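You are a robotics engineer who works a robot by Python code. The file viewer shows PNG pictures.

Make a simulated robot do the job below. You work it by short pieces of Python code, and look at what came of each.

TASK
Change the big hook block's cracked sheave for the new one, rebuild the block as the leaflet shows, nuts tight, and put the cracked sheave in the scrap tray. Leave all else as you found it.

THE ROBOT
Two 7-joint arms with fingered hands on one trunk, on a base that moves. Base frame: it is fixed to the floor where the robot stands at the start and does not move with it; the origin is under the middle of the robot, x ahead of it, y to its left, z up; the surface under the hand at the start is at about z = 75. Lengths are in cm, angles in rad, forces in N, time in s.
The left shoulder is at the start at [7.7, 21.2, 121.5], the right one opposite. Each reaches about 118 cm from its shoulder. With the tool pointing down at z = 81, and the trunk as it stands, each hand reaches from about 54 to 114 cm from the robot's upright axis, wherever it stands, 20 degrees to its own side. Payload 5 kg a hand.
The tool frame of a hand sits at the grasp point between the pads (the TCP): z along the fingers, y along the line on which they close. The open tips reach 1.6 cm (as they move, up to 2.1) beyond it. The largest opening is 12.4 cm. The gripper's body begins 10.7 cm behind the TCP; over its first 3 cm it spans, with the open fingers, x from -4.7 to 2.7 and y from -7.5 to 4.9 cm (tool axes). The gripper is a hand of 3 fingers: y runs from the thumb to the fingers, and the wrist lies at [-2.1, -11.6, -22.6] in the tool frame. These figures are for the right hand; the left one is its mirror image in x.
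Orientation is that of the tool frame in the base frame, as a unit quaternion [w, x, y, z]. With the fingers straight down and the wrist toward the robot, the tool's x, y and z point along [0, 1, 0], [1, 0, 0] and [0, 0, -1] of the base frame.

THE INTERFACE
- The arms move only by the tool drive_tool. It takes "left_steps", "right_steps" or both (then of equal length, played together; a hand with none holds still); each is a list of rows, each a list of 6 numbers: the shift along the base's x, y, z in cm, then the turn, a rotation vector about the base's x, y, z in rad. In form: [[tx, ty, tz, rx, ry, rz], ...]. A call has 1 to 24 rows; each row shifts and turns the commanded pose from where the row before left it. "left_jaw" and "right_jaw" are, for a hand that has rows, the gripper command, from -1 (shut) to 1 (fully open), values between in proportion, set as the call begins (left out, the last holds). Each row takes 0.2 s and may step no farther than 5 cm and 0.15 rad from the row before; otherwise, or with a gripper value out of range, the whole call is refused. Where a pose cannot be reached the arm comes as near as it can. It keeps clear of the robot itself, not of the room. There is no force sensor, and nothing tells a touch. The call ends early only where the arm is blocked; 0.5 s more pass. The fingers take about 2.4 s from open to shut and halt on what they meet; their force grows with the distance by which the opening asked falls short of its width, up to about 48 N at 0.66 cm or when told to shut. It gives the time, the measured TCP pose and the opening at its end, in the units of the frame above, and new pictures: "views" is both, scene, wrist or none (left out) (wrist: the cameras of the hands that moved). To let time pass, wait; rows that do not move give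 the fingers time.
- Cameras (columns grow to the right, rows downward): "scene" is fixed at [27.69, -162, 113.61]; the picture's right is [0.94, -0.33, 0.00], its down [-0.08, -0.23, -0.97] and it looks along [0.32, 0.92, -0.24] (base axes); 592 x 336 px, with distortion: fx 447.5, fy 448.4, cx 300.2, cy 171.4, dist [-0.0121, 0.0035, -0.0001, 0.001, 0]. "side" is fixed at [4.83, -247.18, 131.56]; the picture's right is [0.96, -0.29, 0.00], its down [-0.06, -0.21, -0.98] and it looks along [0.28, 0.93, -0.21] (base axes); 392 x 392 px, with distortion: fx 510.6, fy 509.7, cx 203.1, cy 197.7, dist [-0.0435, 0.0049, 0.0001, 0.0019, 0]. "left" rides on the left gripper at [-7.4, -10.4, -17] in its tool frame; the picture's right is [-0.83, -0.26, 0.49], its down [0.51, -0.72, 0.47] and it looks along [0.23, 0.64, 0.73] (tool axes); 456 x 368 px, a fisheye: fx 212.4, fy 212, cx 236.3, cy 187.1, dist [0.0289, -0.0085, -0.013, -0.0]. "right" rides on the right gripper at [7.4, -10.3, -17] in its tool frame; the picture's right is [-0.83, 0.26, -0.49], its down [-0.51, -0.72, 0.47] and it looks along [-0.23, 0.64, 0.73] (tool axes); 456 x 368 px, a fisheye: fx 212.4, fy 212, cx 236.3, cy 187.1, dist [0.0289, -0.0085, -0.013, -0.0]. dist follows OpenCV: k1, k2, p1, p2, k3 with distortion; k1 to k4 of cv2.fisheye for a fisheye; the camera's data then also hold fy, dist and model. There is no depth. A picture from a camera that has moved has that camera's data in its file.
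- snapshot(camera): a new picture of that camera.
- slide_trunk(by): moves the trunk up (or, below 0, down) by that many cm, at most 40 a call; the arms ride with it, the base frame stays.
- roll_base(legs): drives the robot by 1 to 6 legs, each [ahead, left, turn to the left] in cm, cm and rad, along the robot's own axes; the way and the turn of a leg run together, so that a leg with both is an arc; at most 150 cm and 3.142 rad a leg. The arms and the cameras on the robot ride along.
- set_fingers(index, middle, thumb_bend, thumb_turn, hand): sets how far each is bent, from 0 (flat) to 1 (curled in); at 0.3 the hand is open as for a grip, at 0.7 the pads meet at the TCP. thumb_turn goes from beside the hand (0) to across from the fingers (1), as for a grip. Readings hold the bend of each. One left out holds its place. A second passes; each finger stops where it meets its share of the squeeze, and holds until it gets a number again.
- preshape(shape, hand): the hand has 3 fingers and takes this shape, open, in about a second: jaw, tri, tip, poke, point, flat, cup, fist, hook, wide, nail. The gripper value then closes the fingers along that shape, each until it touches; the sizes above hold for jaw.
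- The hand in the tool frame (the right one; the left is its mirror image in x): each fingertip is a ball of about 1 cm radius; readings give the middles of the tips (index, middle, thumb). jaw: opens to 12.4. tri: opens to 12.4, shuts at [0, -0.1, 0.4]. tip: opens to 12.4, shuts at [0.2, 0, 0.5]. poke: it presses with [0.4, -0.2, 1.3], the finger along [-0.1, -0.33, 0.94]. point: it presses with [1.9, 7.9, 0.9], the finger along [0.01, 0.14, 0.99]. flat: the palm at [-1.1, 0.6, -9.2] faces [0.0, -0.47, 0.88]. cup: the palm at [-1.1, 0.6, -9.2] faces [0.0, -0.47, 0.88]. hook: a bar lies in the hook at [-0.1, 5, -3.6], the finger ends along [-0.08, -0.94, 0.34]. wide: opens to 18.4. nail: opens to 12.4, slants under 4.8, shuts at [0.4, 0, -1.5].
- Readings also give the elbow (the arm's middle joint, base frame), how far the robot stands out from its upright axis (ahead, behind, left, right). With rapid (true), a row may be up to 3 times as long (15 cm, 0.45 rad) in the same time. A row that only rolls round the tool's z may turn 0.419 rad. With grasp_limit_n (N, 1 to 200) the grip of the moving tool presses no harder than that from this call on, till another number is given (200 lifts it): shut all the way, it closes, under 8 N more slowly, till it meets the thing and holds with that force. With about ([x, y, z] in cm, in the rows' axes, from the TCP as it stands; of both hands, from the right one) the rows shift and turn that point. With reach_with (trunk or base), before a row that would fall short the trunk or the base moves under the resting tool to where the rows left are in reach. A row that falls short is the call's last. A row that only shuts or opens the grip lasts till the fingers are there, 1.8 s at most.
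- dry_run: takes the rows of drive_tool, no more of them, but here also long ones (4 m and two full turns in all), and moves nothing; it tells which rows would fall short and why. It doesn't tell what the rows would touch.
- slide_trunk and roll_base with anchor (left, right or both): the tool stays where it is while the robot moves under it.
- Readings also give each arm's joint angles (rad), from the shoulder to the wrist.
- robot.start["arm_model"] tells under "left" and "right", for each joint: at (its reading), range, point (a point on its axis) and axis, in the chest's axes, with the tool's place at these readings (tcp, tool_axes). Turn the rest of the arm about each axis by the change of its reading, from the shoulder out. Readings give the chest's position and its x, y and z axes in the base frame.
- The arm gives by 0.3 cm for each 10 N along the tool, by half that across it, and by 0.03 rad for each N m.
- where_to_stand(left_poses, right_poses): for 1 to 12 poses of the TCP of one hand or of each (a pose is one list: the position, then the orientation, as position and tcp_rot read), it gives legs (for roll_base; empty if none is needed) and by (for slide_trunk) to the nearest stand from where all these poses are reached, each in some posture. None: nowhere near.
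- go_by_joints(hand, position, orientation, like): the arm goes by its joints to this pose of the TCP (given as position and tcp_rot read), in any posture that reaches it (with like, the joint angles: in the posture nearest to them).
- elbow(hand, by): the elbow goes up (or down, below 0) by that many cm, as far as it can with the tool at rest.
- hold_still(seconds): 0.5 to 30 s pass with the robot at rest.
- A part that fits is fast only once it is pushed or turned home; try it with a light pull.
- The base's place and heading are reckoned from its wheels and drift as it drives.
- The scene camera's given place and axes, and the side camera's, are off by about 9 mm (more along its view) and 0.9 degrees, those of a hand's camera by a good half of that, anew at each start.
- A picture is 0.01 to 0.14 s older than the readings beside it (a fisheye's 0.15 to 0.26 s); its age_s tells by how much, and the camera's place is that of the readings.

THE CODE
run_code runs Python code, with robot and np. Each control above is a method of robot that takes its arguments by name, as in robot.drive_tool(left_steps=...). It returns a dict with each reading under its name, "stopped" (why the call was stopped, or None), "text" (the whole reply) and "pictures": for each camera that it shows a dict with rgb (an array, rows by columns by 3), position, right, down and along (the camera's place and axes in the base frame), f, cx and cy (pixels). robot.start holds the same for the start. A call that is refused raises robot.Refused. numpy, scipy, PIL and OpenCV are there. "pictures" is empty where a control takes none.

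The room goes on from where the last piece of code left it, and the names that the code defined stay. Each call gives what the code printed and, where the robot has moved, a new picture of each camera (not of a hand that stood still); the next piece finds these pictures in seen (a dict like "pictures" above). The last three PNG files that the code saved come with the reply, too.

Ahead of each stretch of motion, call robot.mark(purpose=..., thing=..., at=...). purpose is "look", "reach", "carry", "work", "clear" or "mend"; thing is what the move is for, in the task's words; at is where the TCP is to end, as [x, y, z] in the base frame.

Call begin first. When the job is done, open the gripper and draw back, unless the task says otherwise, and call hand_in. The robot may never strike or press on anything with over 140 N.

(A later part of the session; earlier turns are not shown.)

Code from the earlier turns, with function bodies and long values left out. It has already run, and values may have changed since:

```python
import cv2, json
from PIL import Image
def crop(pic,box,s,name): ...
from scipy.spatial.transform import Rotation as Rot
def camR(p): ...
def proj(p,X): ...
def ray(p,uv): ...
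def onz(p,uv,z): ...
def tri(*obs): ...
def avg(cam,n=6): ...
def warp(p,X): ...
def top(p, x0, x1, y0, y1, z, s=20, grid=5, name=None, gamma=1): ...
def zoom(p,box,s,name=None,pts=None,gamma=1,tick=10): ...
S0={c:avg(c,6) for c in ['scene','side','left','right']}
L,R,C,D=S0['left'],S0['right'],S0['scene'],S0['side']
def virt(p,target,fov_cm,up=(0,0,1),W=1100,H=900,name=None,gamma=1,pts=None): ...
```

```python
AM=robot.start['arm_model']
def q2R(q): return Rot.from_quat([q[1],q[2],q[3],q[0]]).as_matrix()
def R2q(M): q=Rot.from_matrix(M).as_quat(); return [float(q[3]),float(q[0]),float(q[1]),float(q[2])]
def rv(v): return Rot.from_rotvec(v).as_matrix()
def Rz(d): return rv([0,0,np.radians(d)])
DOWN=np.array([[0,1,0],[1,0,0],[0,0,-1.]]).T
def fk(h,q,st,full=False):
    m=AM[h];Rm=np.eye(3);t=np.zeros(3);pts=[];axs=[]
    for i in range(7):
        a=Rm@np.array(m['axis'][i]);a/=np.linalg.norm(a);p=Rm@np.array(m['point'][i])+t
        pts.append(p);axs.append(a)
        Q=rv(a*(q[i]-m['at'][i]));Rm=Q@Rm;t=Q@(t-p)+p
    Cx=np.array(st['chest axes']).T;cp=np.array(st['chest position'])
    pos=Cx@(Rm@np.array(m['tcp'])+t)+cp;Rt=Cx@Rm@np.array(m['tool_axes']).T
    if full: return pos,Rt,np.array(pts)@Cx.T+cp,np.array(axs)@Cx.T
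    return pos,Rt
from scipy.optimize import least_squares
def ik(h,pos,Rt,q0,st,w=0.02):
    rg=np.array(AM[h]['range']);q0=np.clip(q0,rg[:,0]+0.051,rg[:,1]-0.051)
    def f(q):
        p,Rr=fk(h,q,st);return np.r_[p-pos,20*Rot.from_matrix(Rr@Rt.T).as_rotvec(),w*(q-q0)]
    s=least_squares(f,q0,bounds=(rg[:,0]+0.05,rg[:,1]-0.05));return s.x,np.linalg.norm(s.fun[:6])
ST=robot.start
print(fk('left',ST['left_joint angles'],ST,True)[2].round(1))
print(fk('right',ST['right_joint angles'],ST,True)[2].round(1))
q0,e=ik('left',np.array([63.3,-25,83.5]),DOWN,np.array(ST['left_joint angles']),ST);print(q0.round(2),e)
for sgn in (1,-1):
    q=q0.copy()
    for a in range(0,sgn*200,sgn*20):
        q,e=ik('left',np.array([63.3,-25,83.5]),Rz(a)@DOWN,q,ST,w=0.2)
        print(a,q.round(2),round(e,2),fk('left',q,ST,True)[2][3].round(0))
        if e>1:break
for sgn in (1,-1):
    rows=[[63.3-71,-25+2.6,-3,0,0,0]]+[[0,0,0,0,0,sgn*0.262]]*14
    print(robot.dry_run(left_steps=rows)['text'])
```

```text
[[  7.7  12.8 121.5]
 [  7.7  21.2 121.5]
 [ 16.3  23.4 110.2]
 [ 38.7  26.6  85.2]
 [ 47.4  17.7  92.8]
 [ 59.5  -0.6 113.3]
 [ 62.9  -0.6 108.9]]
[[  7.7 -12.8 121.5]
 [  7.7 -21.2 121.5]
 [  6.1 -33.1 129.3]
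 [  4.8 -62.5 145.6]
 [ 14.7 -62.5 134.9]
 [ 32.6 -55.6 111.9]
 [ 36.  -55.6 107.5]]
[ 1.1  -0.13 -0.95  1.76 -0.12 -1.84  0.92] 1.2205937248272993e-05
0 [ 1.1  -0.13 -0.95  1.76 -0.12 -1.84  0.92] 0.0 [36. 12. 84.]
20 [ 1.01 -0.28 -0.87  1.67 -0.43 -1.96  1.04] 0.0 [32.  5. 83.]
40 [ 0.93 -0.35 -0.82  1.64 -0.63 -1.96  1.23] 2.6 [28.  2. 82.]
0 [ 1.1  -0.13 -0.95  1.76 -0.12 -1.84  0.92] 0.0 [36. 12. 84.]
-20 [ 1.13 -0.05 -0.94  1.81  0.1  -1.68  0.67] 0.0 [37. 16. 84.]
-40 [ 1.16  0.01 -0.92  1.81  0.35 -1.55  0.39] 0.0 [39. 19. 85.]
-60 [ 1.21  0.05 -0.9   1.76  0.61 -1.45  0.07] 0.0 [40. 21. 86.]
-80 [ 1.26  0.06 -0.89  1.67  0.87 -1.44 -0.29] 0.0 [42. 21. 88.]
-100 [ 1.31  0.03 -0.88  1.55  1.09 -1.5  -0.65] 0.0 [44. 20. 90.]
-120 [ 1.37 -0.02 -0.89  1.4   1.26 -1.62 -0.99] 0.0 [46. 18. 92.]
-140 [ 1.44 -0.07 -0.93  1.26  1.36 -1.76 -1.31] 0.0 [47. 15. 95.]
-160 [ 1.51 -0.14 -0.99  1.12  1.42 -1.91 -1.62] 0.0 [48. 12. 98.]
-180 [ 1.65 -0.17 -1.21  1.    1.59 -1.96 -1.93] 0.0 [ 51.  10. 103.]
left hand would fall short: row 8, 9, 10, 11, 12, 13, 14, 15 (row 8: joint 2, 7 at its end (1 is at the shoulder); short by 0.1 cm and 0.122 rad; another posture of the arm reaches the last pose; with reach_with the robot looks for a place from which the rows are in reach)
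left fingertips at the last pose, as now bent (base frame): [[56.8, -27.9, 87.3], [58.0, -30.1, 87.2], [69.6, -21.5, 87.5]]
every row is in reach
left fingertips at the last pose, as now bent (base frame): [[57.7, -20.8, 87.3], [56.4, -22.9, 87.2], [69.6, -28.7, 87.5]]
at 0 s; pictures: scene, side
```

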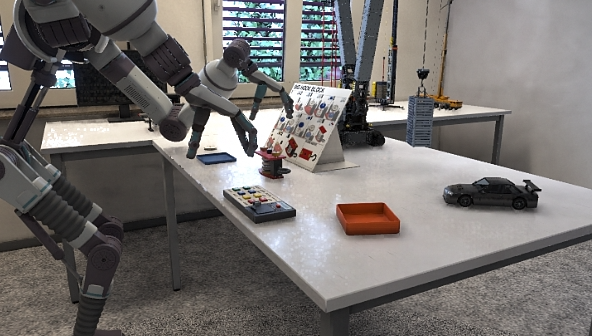

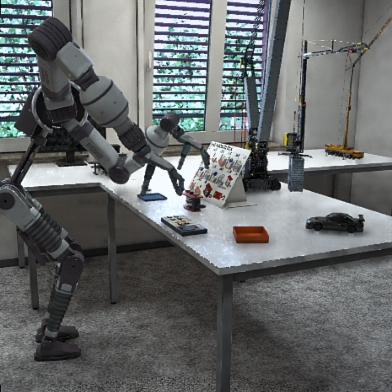

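```python
rng=np.random.default_rng(0)
def sols(h,pos,Rt,st,n=40):
    rg=np.array(AM[h]['range']);out=[]
    for i in range(n):
        q,e=ik(h,np.array(pos,float),Rt,rng.uniform(rg[:,0],rg[:,1]),st,w=0.01)
        if e<0.05: out.append((fk(h,q,st,True)[2][3],q))
    out.sort(key=lambda a:a[0][2]);return out
for a in (0,-60,-120):
    print(a)
    for el,q in sols('left',[64,-28,83.5],Rz(a)@DOWN,ST,25): print('  ',el.round(0),q.round(2))
# holding pose right
def holdR(tilt,yaw):
    M=np.array([[0,0,1],[1,0,0],[0,1,0.]]).T
    return Rz(yaw)@rv([-np.radians(tilt),0,0])@M
print(holdR(30,8).round(2))
for el,q in sols('right',[65,-33,79],holdR(30,8),ST,25): print('  ',el.round(0),q.round(2))
```

```text
0
   [28.  2. 82.] [ 0.92 -0.35 -0.76  1.68 -0.42 -1.74  0.66]
   [28.  2. 82.] [ 0.92 -0.35 -0.76  1.68 -0.42 -1.74  0.66]
   [28.  2. 82.] [ 0.92 -0.35 -0.76  1.68 -0.42 -1.74  0.66]
   [48. 17. 96.] [ 1.49 -0.01 -1.32  1.68 -2.81  1.77 -1.77]
   [50. 18. 98.] [ 1.56  0.   -1.39  1.68 -2.73  1.74 -1.69]
   [50. 18. 99.] [ 1.57  0.   -1.39  1.68  0.41 -1.74  1.45]
   [ 54.  18. 109.] [ 1.83  0.01 -1.65  1.68  0.67 -1.6   1.7 ]
   [ 55.  18. 113.] [ 1.91  0.   -1.74  1.68  0.75 -1.54  1.77]
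   [ 55.  16. 119.] [ 2.05 -0.03 -1.87  1.68 -2.28  1.42 -1.27]
   [ 55.  16. 120.] [ 2.07 -0.03 -1.89  1.68 -2.27  1.41 -1.26]
   [ 50.   6. 137.] [ 2.48 -0.27 -2.29  1.68  1.2  -0.97  2.16]
   [ 48.   2. 140.] [ 2.57 -0.35 -2.38  1.68  1.27 -0.86  2.21]
-60
   [32.  8. 82.] [ 1.01 -0.23 -0.63  1.69 -2.81  1.59  2.91]
   [32.  8. 82.] [ 1.01 -0.23 -0.63  1.69 -2.81  1.59  2.91]
   [34. 10. 83.] [ 1.03 -0.19 -0.67  1.69 -2.77  1.57  2.95]
   [46. 23. 93.] [ 1.42  0.11 -1.14  1.69  0.75 -1.29  0.26]
   [ 53.  27. 107.] [ 1.77  0.19 -1.55  1.69  0.95 -0.99  0.54]
   [ 55.  26. 116.] [ 1.98  0.17 -1.79  1.69  1.04 -0.8   0.7 ]
   [ 55.  22. 126.] [ 2.22  0.09 -2.06  1.69  1.11 -0.57  0.9 ]
   [ 54.  17. 134.] [ 2.4  -0.04 -2.28  1.69 -2.06  0.36 -2.01]
   [ 49.   8. 141.] [ 2.58 -0.24 -2.52  1.69  0.47 -0.14  2.01]
   [ 49.   8. 141.] [ 2.58 -0.24 -2.52  1.69 -2.67  0.14 -1.13]
-120
   [38.  3. 88.] [ 1.17 -0.35 -0.46  1.32  0.73 -1.92 -1.22]
   [38.  3. 88.] [ 1.17 -0.35 -0.46  1.32  0.73 -1.92 -1.22]
   [43. 11. 90.] [ 1.29 -0.17 -0.72  1.32  1.05 -1.74 -1.07]
   [43. 11. 91.] [ 1.3  -0.16 -0.73  1.32  1.06 -1.73 -1.06]
   [ 50.  19. 100.] [ 1.57  0.03 -1.18  1.32 -1.63  1.39  2.18]
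   [ 54.  21. 108.] [ 1.78  0.08 -1.49  1.32  1.8  -1.15 -0.98]
   [ 56.  18. 123.] [ 2.15  0.01 -2.03  1.32 -0.7   0.81  1.91]
   [ 55.  17. 126.] [ 2.22 -0.03 -2.13  1.32 -0.53  0.76  1.81]
   [ 55.  14. 130.] [ 2.3  -0.09 -2.26  1.32 -0.3   0.72  1.67]
[[-0.07  0.99 -0.12]
 [ 0.5   0.14  0.86]
 [ 0.87  0.   -0.5 ]]
   [ 13. -49.  83.] [ 0.55  0.61  0.16  1.65  1.65 -1.22  0.06]
   [ 14. -63. 100.] [ 0.66  1.11 -0.45  1.65 -0.86  0.71  2.95]
   [ 15. -64. 101.] [ 0.68  1.13 -0.5   1.65  2.32 -0.69 -0.22]
   [ 18. -66. 107.] [ 0.97  1.26 -0.93  1.65 -0.48  0.59  2.69]
   [ 18. -66. 108.] [ 1.06  1.27 -1.05  1.65 -0.41  0.57  2.64]
   [ 18. -66. 108.] [ 1.08  1.28 -1.08  1.65 -0.39  0.57  2.62]
   [ 19. -66. 109.] [ 1.16  1.29 -1.17  1.65  2.81 -0.56 -0.56]
   [ 19. -66. 109.] [ 1.16  1.29 -1.17  1.65  2.81 -0.56 -0.56]
   [ 20. -66. 111.] [ 1.38  1.3  -1.45  1.65 -0.17  0.54  2.45]
   [ 21. -66. 113.] [ 1.5   1.31 -1.59  1.65 -0.08  0.54  2.39]
   [ 21. -66. 113.] [ 1.55  1.3  -1.66  1.65 -0.05  0.54  2.36]
   [ 25. -66. 118.] [ 2.01  1.25 -2.24  1.65 -2.81 -0.56 -1.07]
   [ 28. -65. 121.] [ 2.2   1.18 -2.52  1.65 -2.58 -0.6  -1.24]
   [ 55. -29. 124.] [ 2.2   0.12  2.52  1.65 -1.22 -1.71 -1.63]
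   [ 55. -29. 124.] [ 2.2   0.12  2.52  1.65 -1.22 -1.71 -1.63]
   [ 40. -56. 130.] [-0.71  2.34  0.02  1.65  1.22  0.94  1.52]
   [ 41. -54. 130.] [-0.71  2.38 -0.02  1.65 -1.88 -0.98 -1.64]
   [ 45. -50. 131.] [-0.72  2.52 -0.15  1.65 -1.73 -1.13 -1.68]
at 0 s; pictures: none, as the robot has not moved
```

```python
qL0=np.array(ST['left_joint angles'])
qt,e=ik('left',np.array([63.3,-24.5,92]),Rz(8)@DOWN,np.array([1.95,0.0,-1.8,1.7,0.75,-1.5,1.85]),ST,w=0.3);print(qt.round(2),e)
for s in np.linspace(0,1,9):
    p,Rr,pts,_=fk('left',qL0+(qt-qL0)*s,ST,True)
    print(p.round(1),(p+Rr@[0,8,0.5]).round(1),'elbow',pts[3].round(0),np.degrees(Rot.from_matrix(Rr@DOWN.T).as_rotvec()).round(0))
for sgn in (1,-1):
    q=qt.copy()
    for a in range(0,sgn*240,sgn*20):
        q,e=ik('left',np.array([64,-29.8,83.5]),Rz(a)@DOWN,q,ST,w=0.2)
        print(a,q.round(2),round(e,2),fk('left',q,ST,True)[2][3].round(0))
        if e>1:break
# leaflet corners
print('leaflet BR',tri((L,(396,148)),(R,(159,84.5))))
print('leaflet BR',onz(L,(396,148),75),onz(R,(159,84.5),75), onz(C,(312.5,172),75))
```

```text
[ 2.05  0.05 -1.69  1.79  0.9  -1.67  1.89] 0.0010266227684698603
[71.1 -2.7 90.8] [79.1 -2.7 90.3] elbow [39. 27. 85.] [-0.  0.  0.]
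[70.4 -9.7 93.6] [ 78.4 -10.1  93.3] elbow [42. 26. 89.] [-3. -1. -3.]
[ 68.8 -15.6  95.5] [ 76.8 -16.4  95.3] elbow [46. 25. 92.] [-6. -2. -5.]
[ 66.8 -20.3  96.5] [ 74.7 -21.3  96.2] elbow [49. 24. 96.] [-7. -1. -7.]
[ 64.8 -23.8  96.5] [ 72.8 -24.8  96.2] elbow [ 51.  23. 101.] [-7. -1. -7.]
[ 63.2 -25.9  95.8] [ 71.2 -26.7  95.3] elbow [ 53.  22. 105.] [-6.  0. -5.]
[ 62.3 -26.7  94.6] [ 70.3 -27.1  94. ] elbow [ 54.  21. 110.] [-4.  1. -3.]
[ 62.3 -26.2  93.2] [ 70.3 -26.   92.6] elbow [ 55.  20. 115.] [-2.  1.  2.]
[ 63.3 -24.5  92. ] [ 71.2 -23.4  91.5] elbow [ 56.  20. 120.] [-0. -0.  8.]
0 [ 1.96 -0.04 -1.78  1.64  0.8  -1.5   1.8 ] 0.0 [ 55.  16. 115.]
20 [ 1.92 -0.12 -1.75  1.54  0.85 -1.71  2.05] 0.0 [ 54.  12. 114.]
40 [ 1.88 -0.2  -1.7   1.41  0.91 -1.9   2.28] 0.0 [ 53.   8. 112.]
60 [ 1.92 -0.28 -1.74  1.26  1.12 -1.96  2.56] 0.0 [ 52.   5. 114.]
80 [ 1.98 -0.35 -1.82  1.09  1.39 -1.96  2.83] 0.01 [ 51.   1. 116.]
100 [ 1.97 -0.35 -1.79  0.96  1.55 -1.96  2.95] 2.7 [ 51.   1. 116.]
0 [ 1.96 -0.04 -1.78  1.64  0.8  -1.5   1.8 ] 0.0 [ 55.  16. 115.]
-20 [ 1.99  0.03 -1.81  1.7   0.79 -1.25  1.53] 0.0 [ 55.  19. 116.]
-40 [ 2.02  0.09 -1.84  1.7   0.86 -0.99  1.2 ] 0.0 [ 56.  22. 118.]
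-60 [ 2.04  0.12 -1.86  1.66  1.07 -0.75  0.75] 0.0 [ 56.  23. 119.]
-80 [ 1.98  0.14 -1.78  1.57  1.42 -0.71  0.08] 0.0 [ 55.  24. 116.]
-100 [ 1.88  0.11 -1.64  1.44  1.7  -0.88 -0.53] 0.0 [ 55.  23. 112.]
-120 [ 1.83  0.05 -1.56  1.28  1.86 -1.11 -0.99] 0.0 [ 54.  20. 110.]
-140 [ 1.82 -0.05 -1.53  1.12  1.95 -1.34 -1.37] 0.0 [ 54.  15. 110.]
-160 [ 1.84 -0.16 -1.54  0.95  1.98 -1.57 -1.7 ] 0.0 [ 53.  10. 110.]
-180 [ 1.86 -0.27 -1.58  0.8   1.95 -1.77 -2.04] 0.0 [ 52.   5. 112.]
-200 [ 1.85 -0.35 -1.58  0.72  1.83 -1.93 -2.35] 0.1 [ 50.   1. 112.]
-220 [ 1.9  -0.35 -1.68  0.81  1.78 -1.96 -2.63] 1.0 [ 51.   1. 113.]
leaflet BR (array([ 76.41, -28.74,  76.29]), [[0.2, 4.3], [2.6, -1.5]])
leaflet BR [ 77.78610464 -30.13785138  75.        ] [ 77.10764542 -27.91496709  75.        ] [ 83.18100837 -15.81450066  75.        ]
at 0 s; pictures: none, as the robot has not moved
```

```python
CUR=dict(robot.start)
CMD={h:(np.array(CUR[h+'_position'],float),q2R(CUR[h+'_tcp_rot'])) for h in ('left','right')}
VIEWS={'L0':dict(L,hand='left',tp=CMD['left'][0].copy(),tR=CMD['left'][1].copy(),tips=CUR['left_fingertips']),
       'R0':dict(R,hand='right',tp=CMD['right'][0].copy(),tR=CMD['right'][1].copy(),tips=CUR['right_fingertips'])}
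def upd(r):
    for k,v in r.items():
        if k not in('pictures',): CUR[k]=v
    if r.get('stopped'): print('STOPPED',r['stopped'])
    return r
def pose(h): return np.array(CUR[h+'_position'],float),q2R(CUR[h+'_tcp_rot'])
def show(h):
    p,Rr=pose(h);c,Rc=CMD[h]
    print(h,'t',CUR['t'],'pos',p,'err',(p-c).round(2),'rot err',Rot.from_matrix(Rr@Rc.T).as_rotvec().round(3),'w',CUR[h+'_grip_width'],'tips',CUR[h+'_fingertips'],'bend',CUR[h+'_bend'],'elbow',CUR[h+'_elbow'],'q',CUR[h+'_joint angles'])
def look(cam,name,n=4):
    ims=[];ps=[]
    for i in range(n):
        r=robot.snapshot(camera=cam); p=r['pictures'][cam]; ims.append(np.asarray(p['rgb']).astype(np.float32))
    upd(r)
    p=dict(p); p['rgb']=np.mean(ims,0)
    if cam in('left','right'):
        p['hand']=cam;p['tp'],p['tR']=pose(cam);p['tips']=CUR[cam+'_fingertips']
    VIEWS[name]=p;return p
def mkrows(h,wps,vmax=3.0,wmax=0.13,n=None,ease=True,sm=0):
    # wps: list of (pos,R or None); one flowing path, arc-length timed
    P=[CMD[h][0]];Q=[CMD[h][1]]
    for p,Rr in wps: P.append(np.array(p,float) if p is not None else P[-1]);Q.append(Q[-1] if Rr is None else Rr)
    d=[max(np.linalg.norm(P[i+1]-P[i])/vmax,np.linalg.norm(Rot.from_matrix(Q[i+1]@Q[i].T).as_rotvec())/wmax,1e-6) for i in range(len(P)-1)]
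    cum=np.r_[0,np.cumsum(d)];T=cum[-1]
    if n is None: n=max(1,int(np.ceil(T+(1.2 if ease and T>1.5 else 0))))
    w=np.ones(n)
    if ease and n>=3: w[0]=w[-1]=0.4
    ss=np.cumsum(w)/w.sum()*T
    out=[]
    for s in ss:
        i=min(np.searchsorted(cum,s,side='right')-1,len(d)-1);f=min(1,(s-cum[i])/d[i])
        out.append((P[i]+f*(P[i+1]-P[i]),rv(f*Rot.from_matrix(Q[i+1]@Q[i].T).as_rotvec())@Q[i]))
    for k in range(sm):
        pp=np.array([P[0]]+[o[0] for o in out]);pp[1:-1]=0.25*pp[:-2]+0.5*pp[1:-1]+0.25*pp[2:]
        out=[(pp[i+1],o[1]) for i,o in enumerate(out)]
    return out
def torows(h,poses):
    p,Rr=CMD[h];rows=[]
    for p2,R2 in poses:
        rows.append([float(x) for x in np.r_[p2-p,Rot.from_matrix(R2@Rr.T).as_rotvec()]]);p,Rr=p2,R2
    return rows
def play(left=None,right=None,**kw):
    seqs={h:list(s) for h,s in(('left',left),('right',right)) if s is not None}
    n=max(len(s) for s in seqs.values())
    for h in seqs: seqs[h]+= [seqs[h][-1]]*(n-len(seqs[h]))
    for i in range(0,n,24):
        a={h+'_steps':torows(h,s[i:i+24]) for h,s in seqs.items()}
        r=upd(robot.drive_tool(**a,**kw))
        for h,s in seqs.items(): CMD[h]=s[i:i+24][-1]
        if r.get('stopped'): print(r['text']);break
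    return r
def dry(left=None,right=None):
    a={h+'_steps':torows(h,s) for h,s in(('left',left),('right',right)) if s is not None}
    print(robot.dry_run(**a)['text'])
robot.mark(purpose='reach',thing='axle cap',at=[63.3,-24.5,92])
r=upd(robot.go_by_joints(hand='left',position=[63.3,-24.5,92],orientation=R2q(Rz(8)@DOWN),like=[float(x) for x in qt]))
CMD['left']=(np.array([63.3,-24.5,92]),Rz(8)@DOWN)
show('left')
look('left','L1')
robot.mark(purpose='reach',thing='big hook block (to steady it)',at=[65.7,-41.5,87])
s=mkrows('right',[((56,-49,89),holdR(58,4))])
play(right=s,right_jaw=0.25);show('right')
look('right','R1');look('scene','C1');look('side','D1')
```

```text
left t 3.4 pos [ 63.27 -24.51  92.  ] err [-0.03 -0.01  0.  ] rot err [-0.     0.003  0.   ] w 12.39 tips [[-0.9, 7.11, 0.43], [1.6, 7.23, 0.44], [-0.01, -7.18, 0.12]] bend [0.3, 0.3, 0.3, 0.97] elbow [55.43, 19.9, 117.13] q [1.993, 0.051, -1.639, 1.787, 0.855, -1.714, 1.852]
right t 5.1 pos [ 56.02 -49.18  89.01] err [ 0.02 -0.18  0.01] rot err [-0.002 -0.003  0.001] w 7.78 tips [[0.73, 4.76, 0.57], [-1.54, 4.8, 0.51], [-0.03, -5.0, 0.46]] bend [0.45, 0.45, 0.45, 0.99] elbow [17.84, -63.71, 141.55] q [0.18, 2.094, -0.51, 1.923, 0.592, 0.417, 1.712]
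at 5 s; pictures: scene, right, left, side
```

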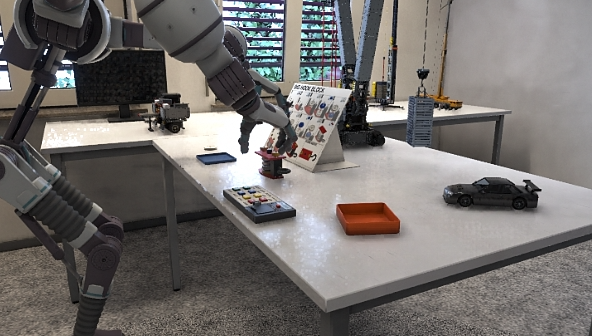

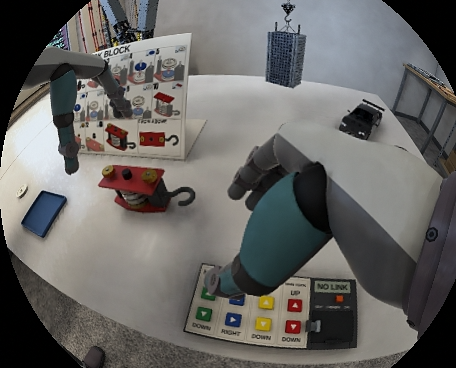

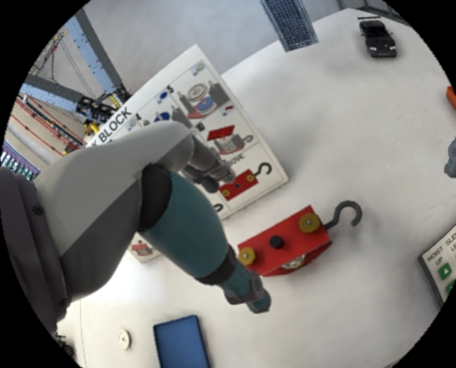

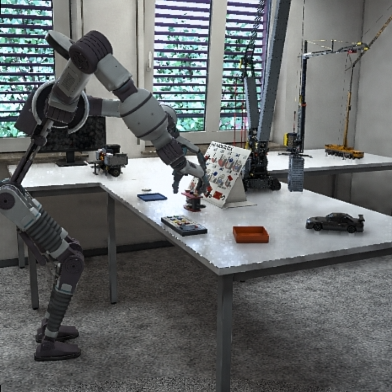

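```python
L1,R1=VIEWS['L1'],VIEWS['R1']
zoom(L1,(215,150,375,290),8,'a.png',gamma=0.8)
zoom(R1,(90,125,210,220),10,'b.png',gamma=0.8)
zoom(L1,(100,300,230,368),9,'c.png',gamma=1.2)
```

```text
at 5 s; pictures: a.png, b.png, c.png
```

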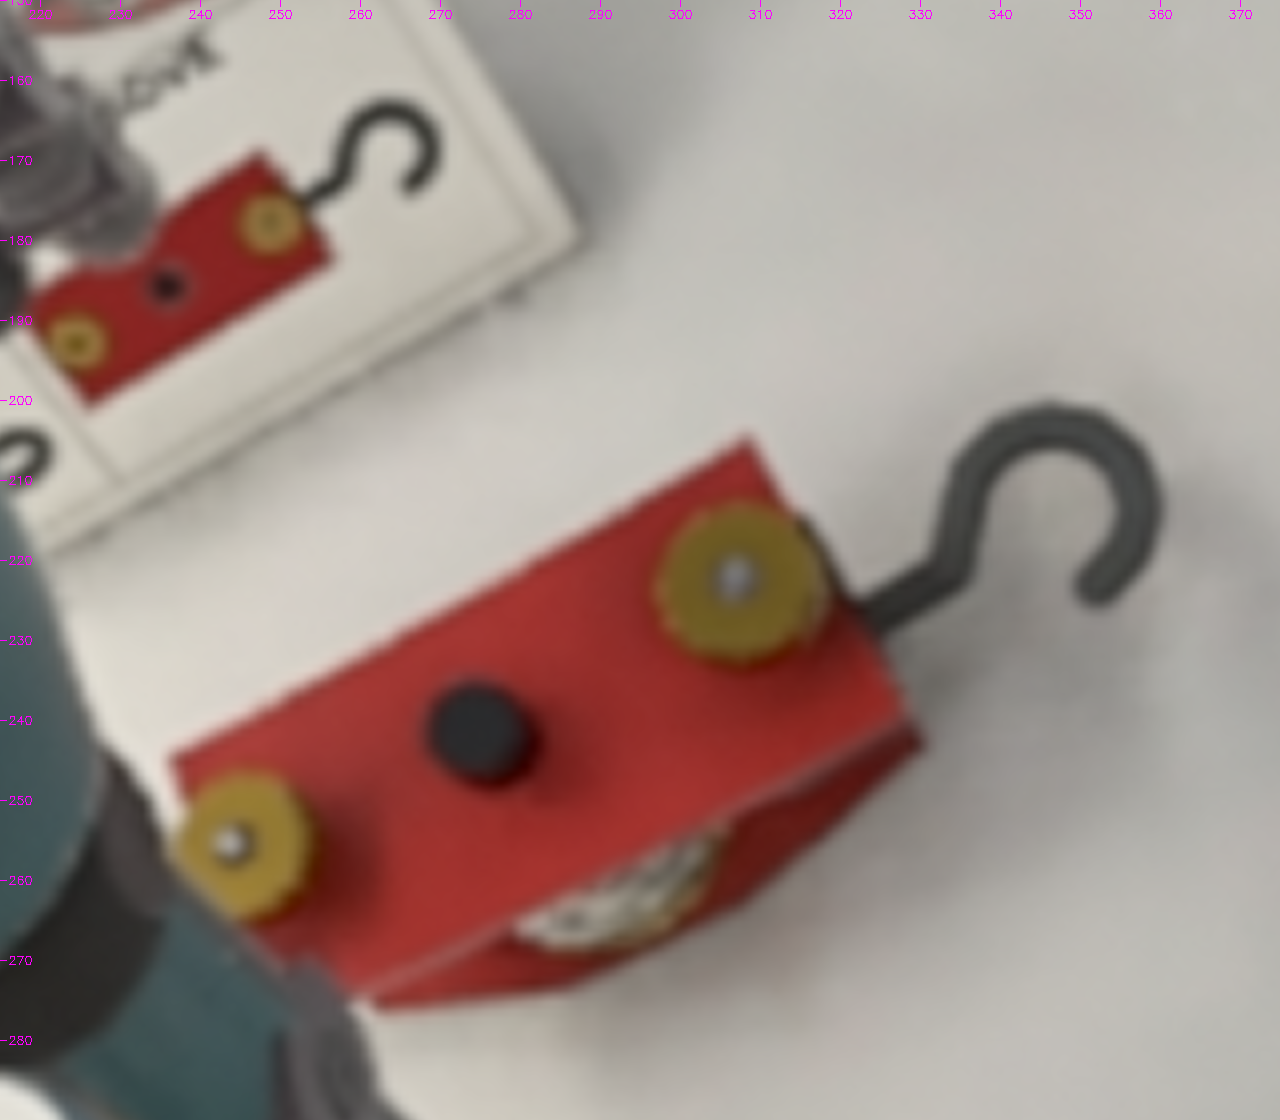

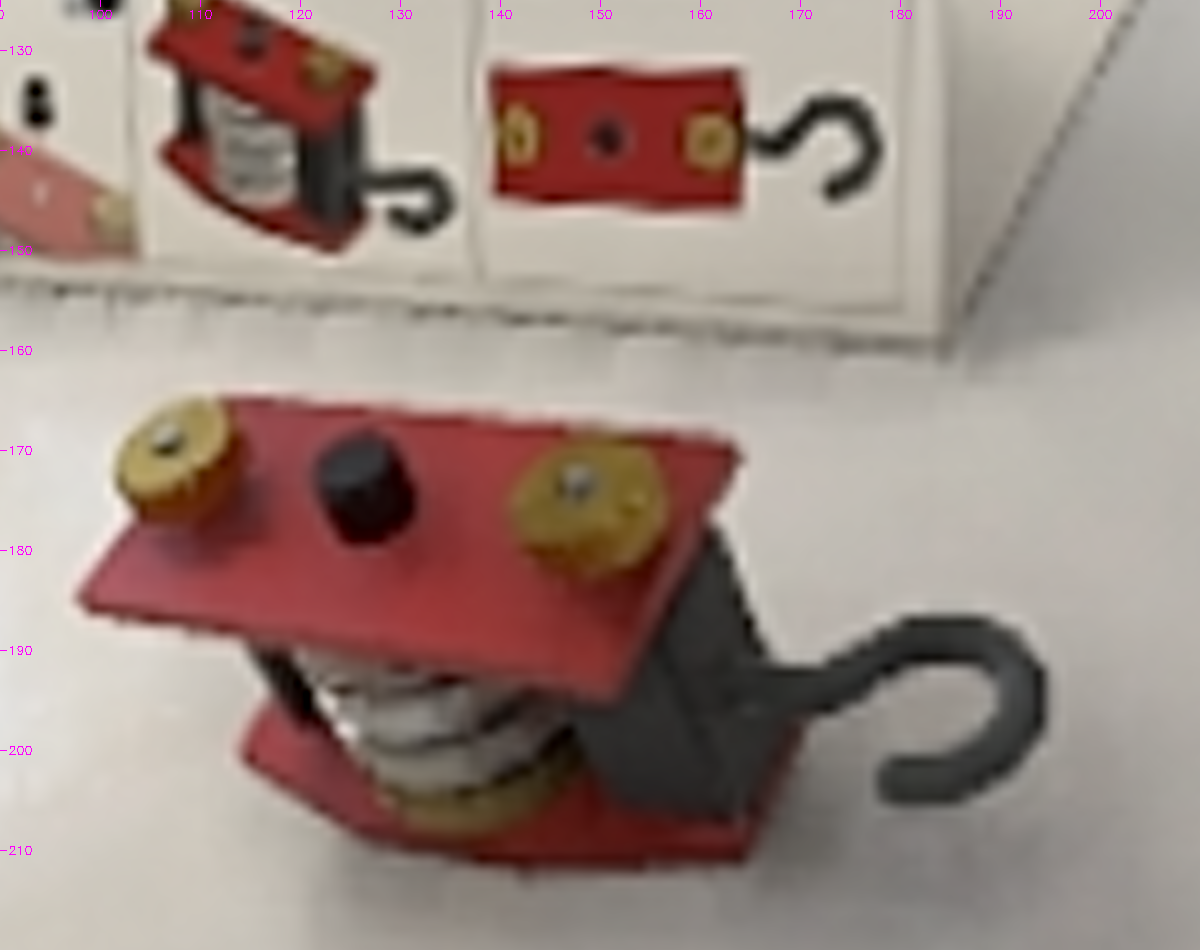

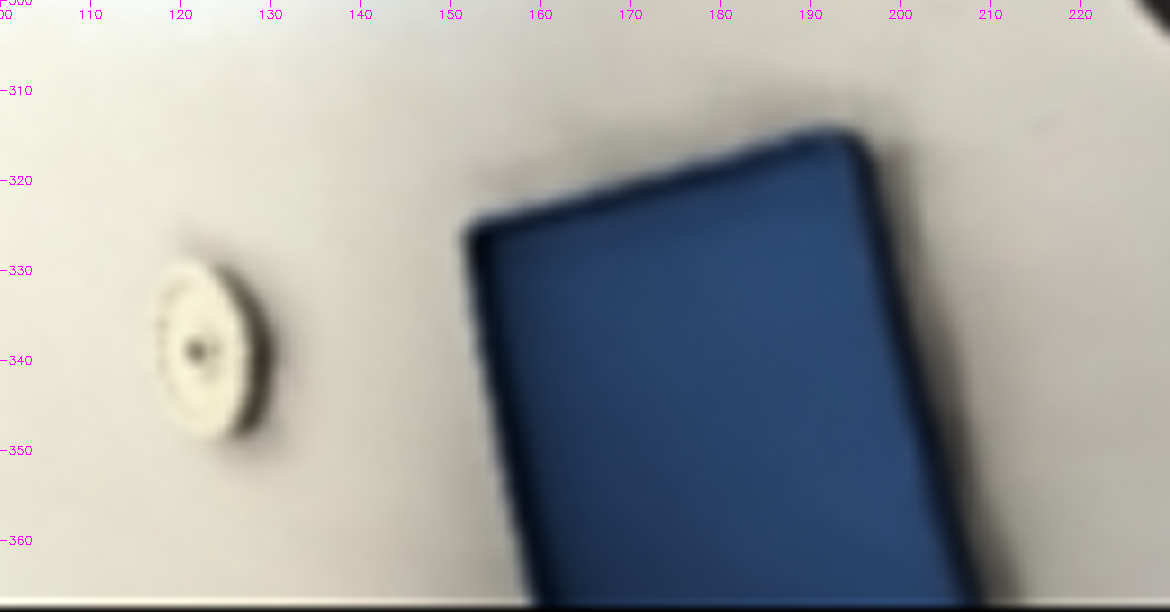

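```python
zoom(VIEWS['L0'],(290,100,410,200),9,'a.png',gamma=0.9)
zoom(R1,(5,170,85,250),10,'b.png',gamma=1.2)
a=zoom(L1,(150,30,270,150),6,gamma=1);b=zoom(R1,(95,20,215,140),6,gamma=1)
Image.fromarray(np.hstack([a,b])).save('c.png')
```

```text
at 5 s; pictures: a.png, b.png, c.png
```

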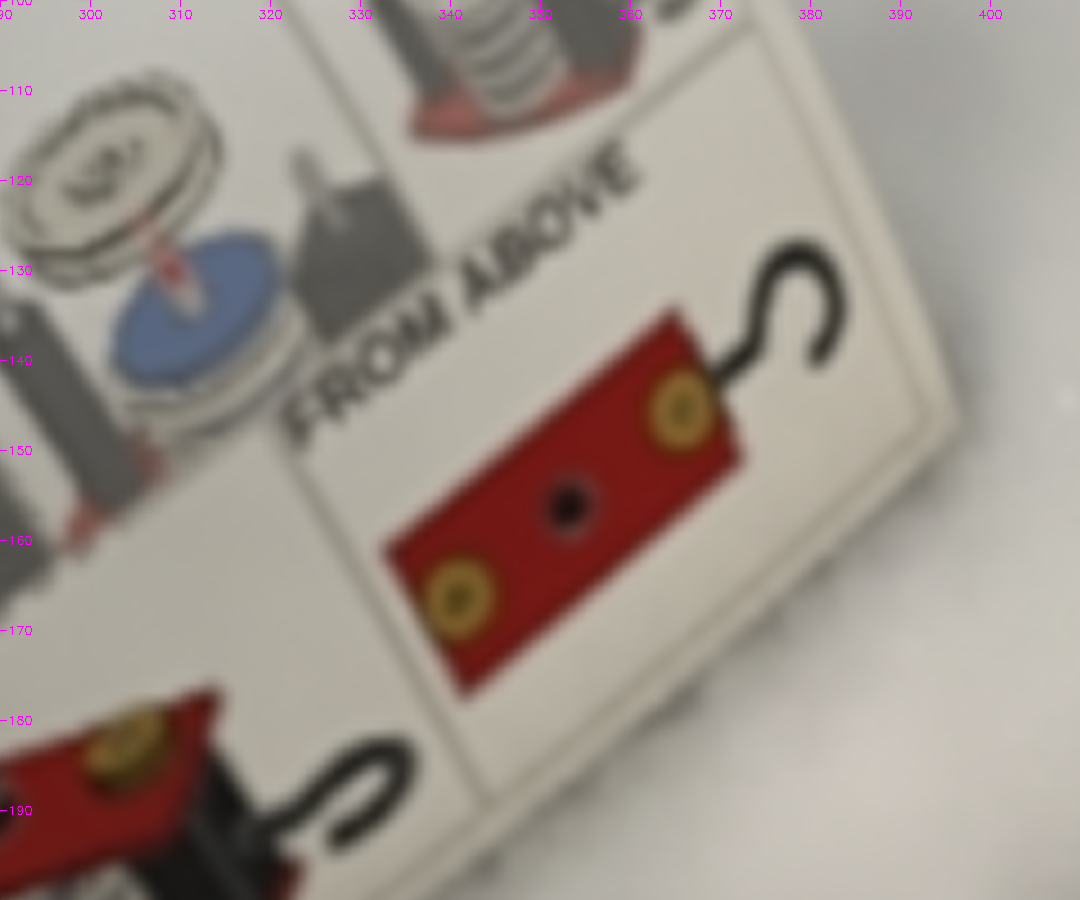

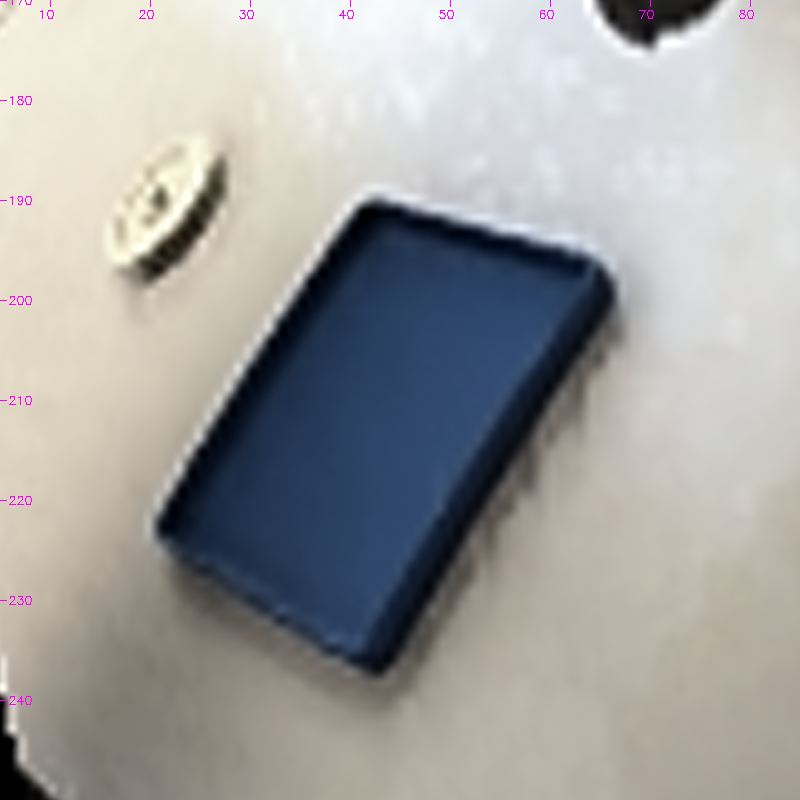

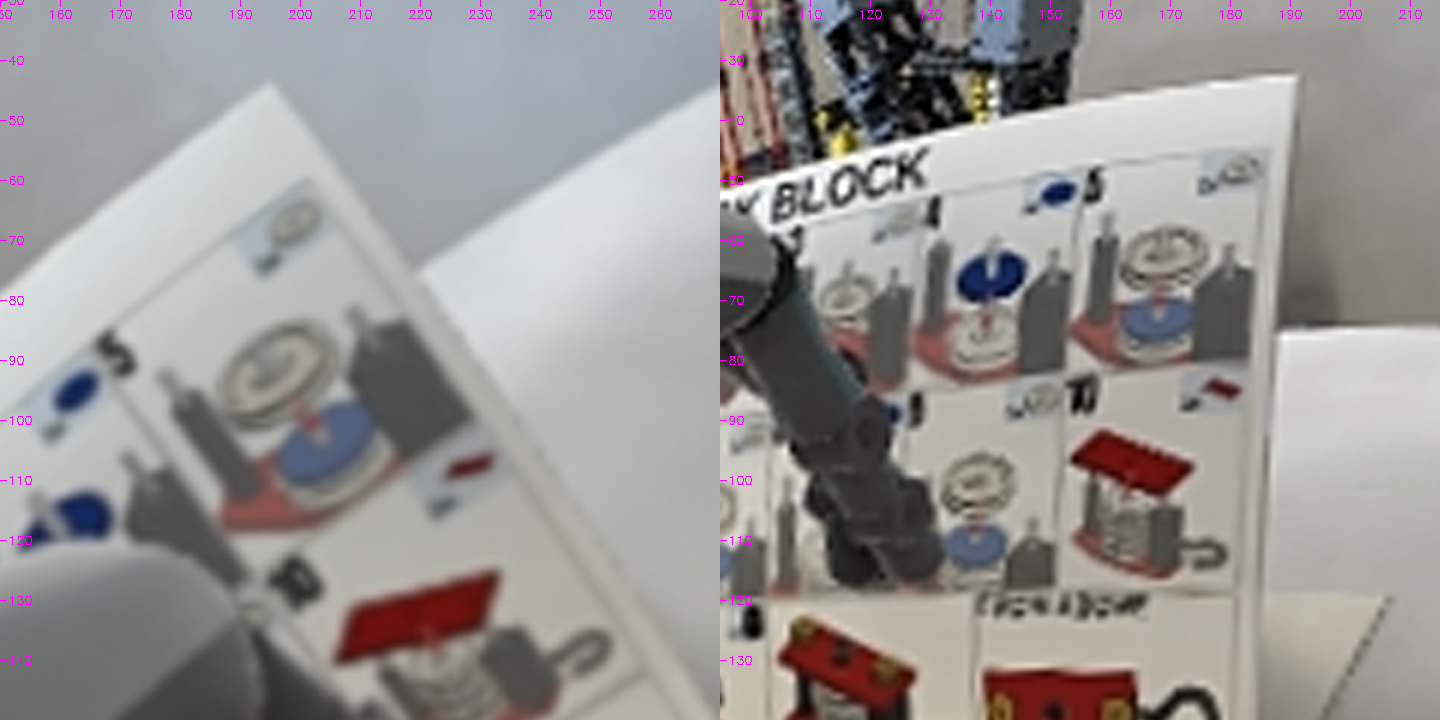

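```python
zoom(VIEWS['L0'],(220,0,360,130),8,'a.png',gamma=0.9)
a=zoom(L1,(330,0,456,130),5);b=zoom(R1,(300,50,426,180),5)
Image.fromarray(np.hstack([a,b])).save('b.png')
a=zoom(L1,(400,200,456,320),7);b=zoom(R1,(175,250,275,370),7)
Image.fromarray(np.hstack([a,b])).save('c.png')
```

```text
at 5 s; pictures: a.png, b.png, c.png
```

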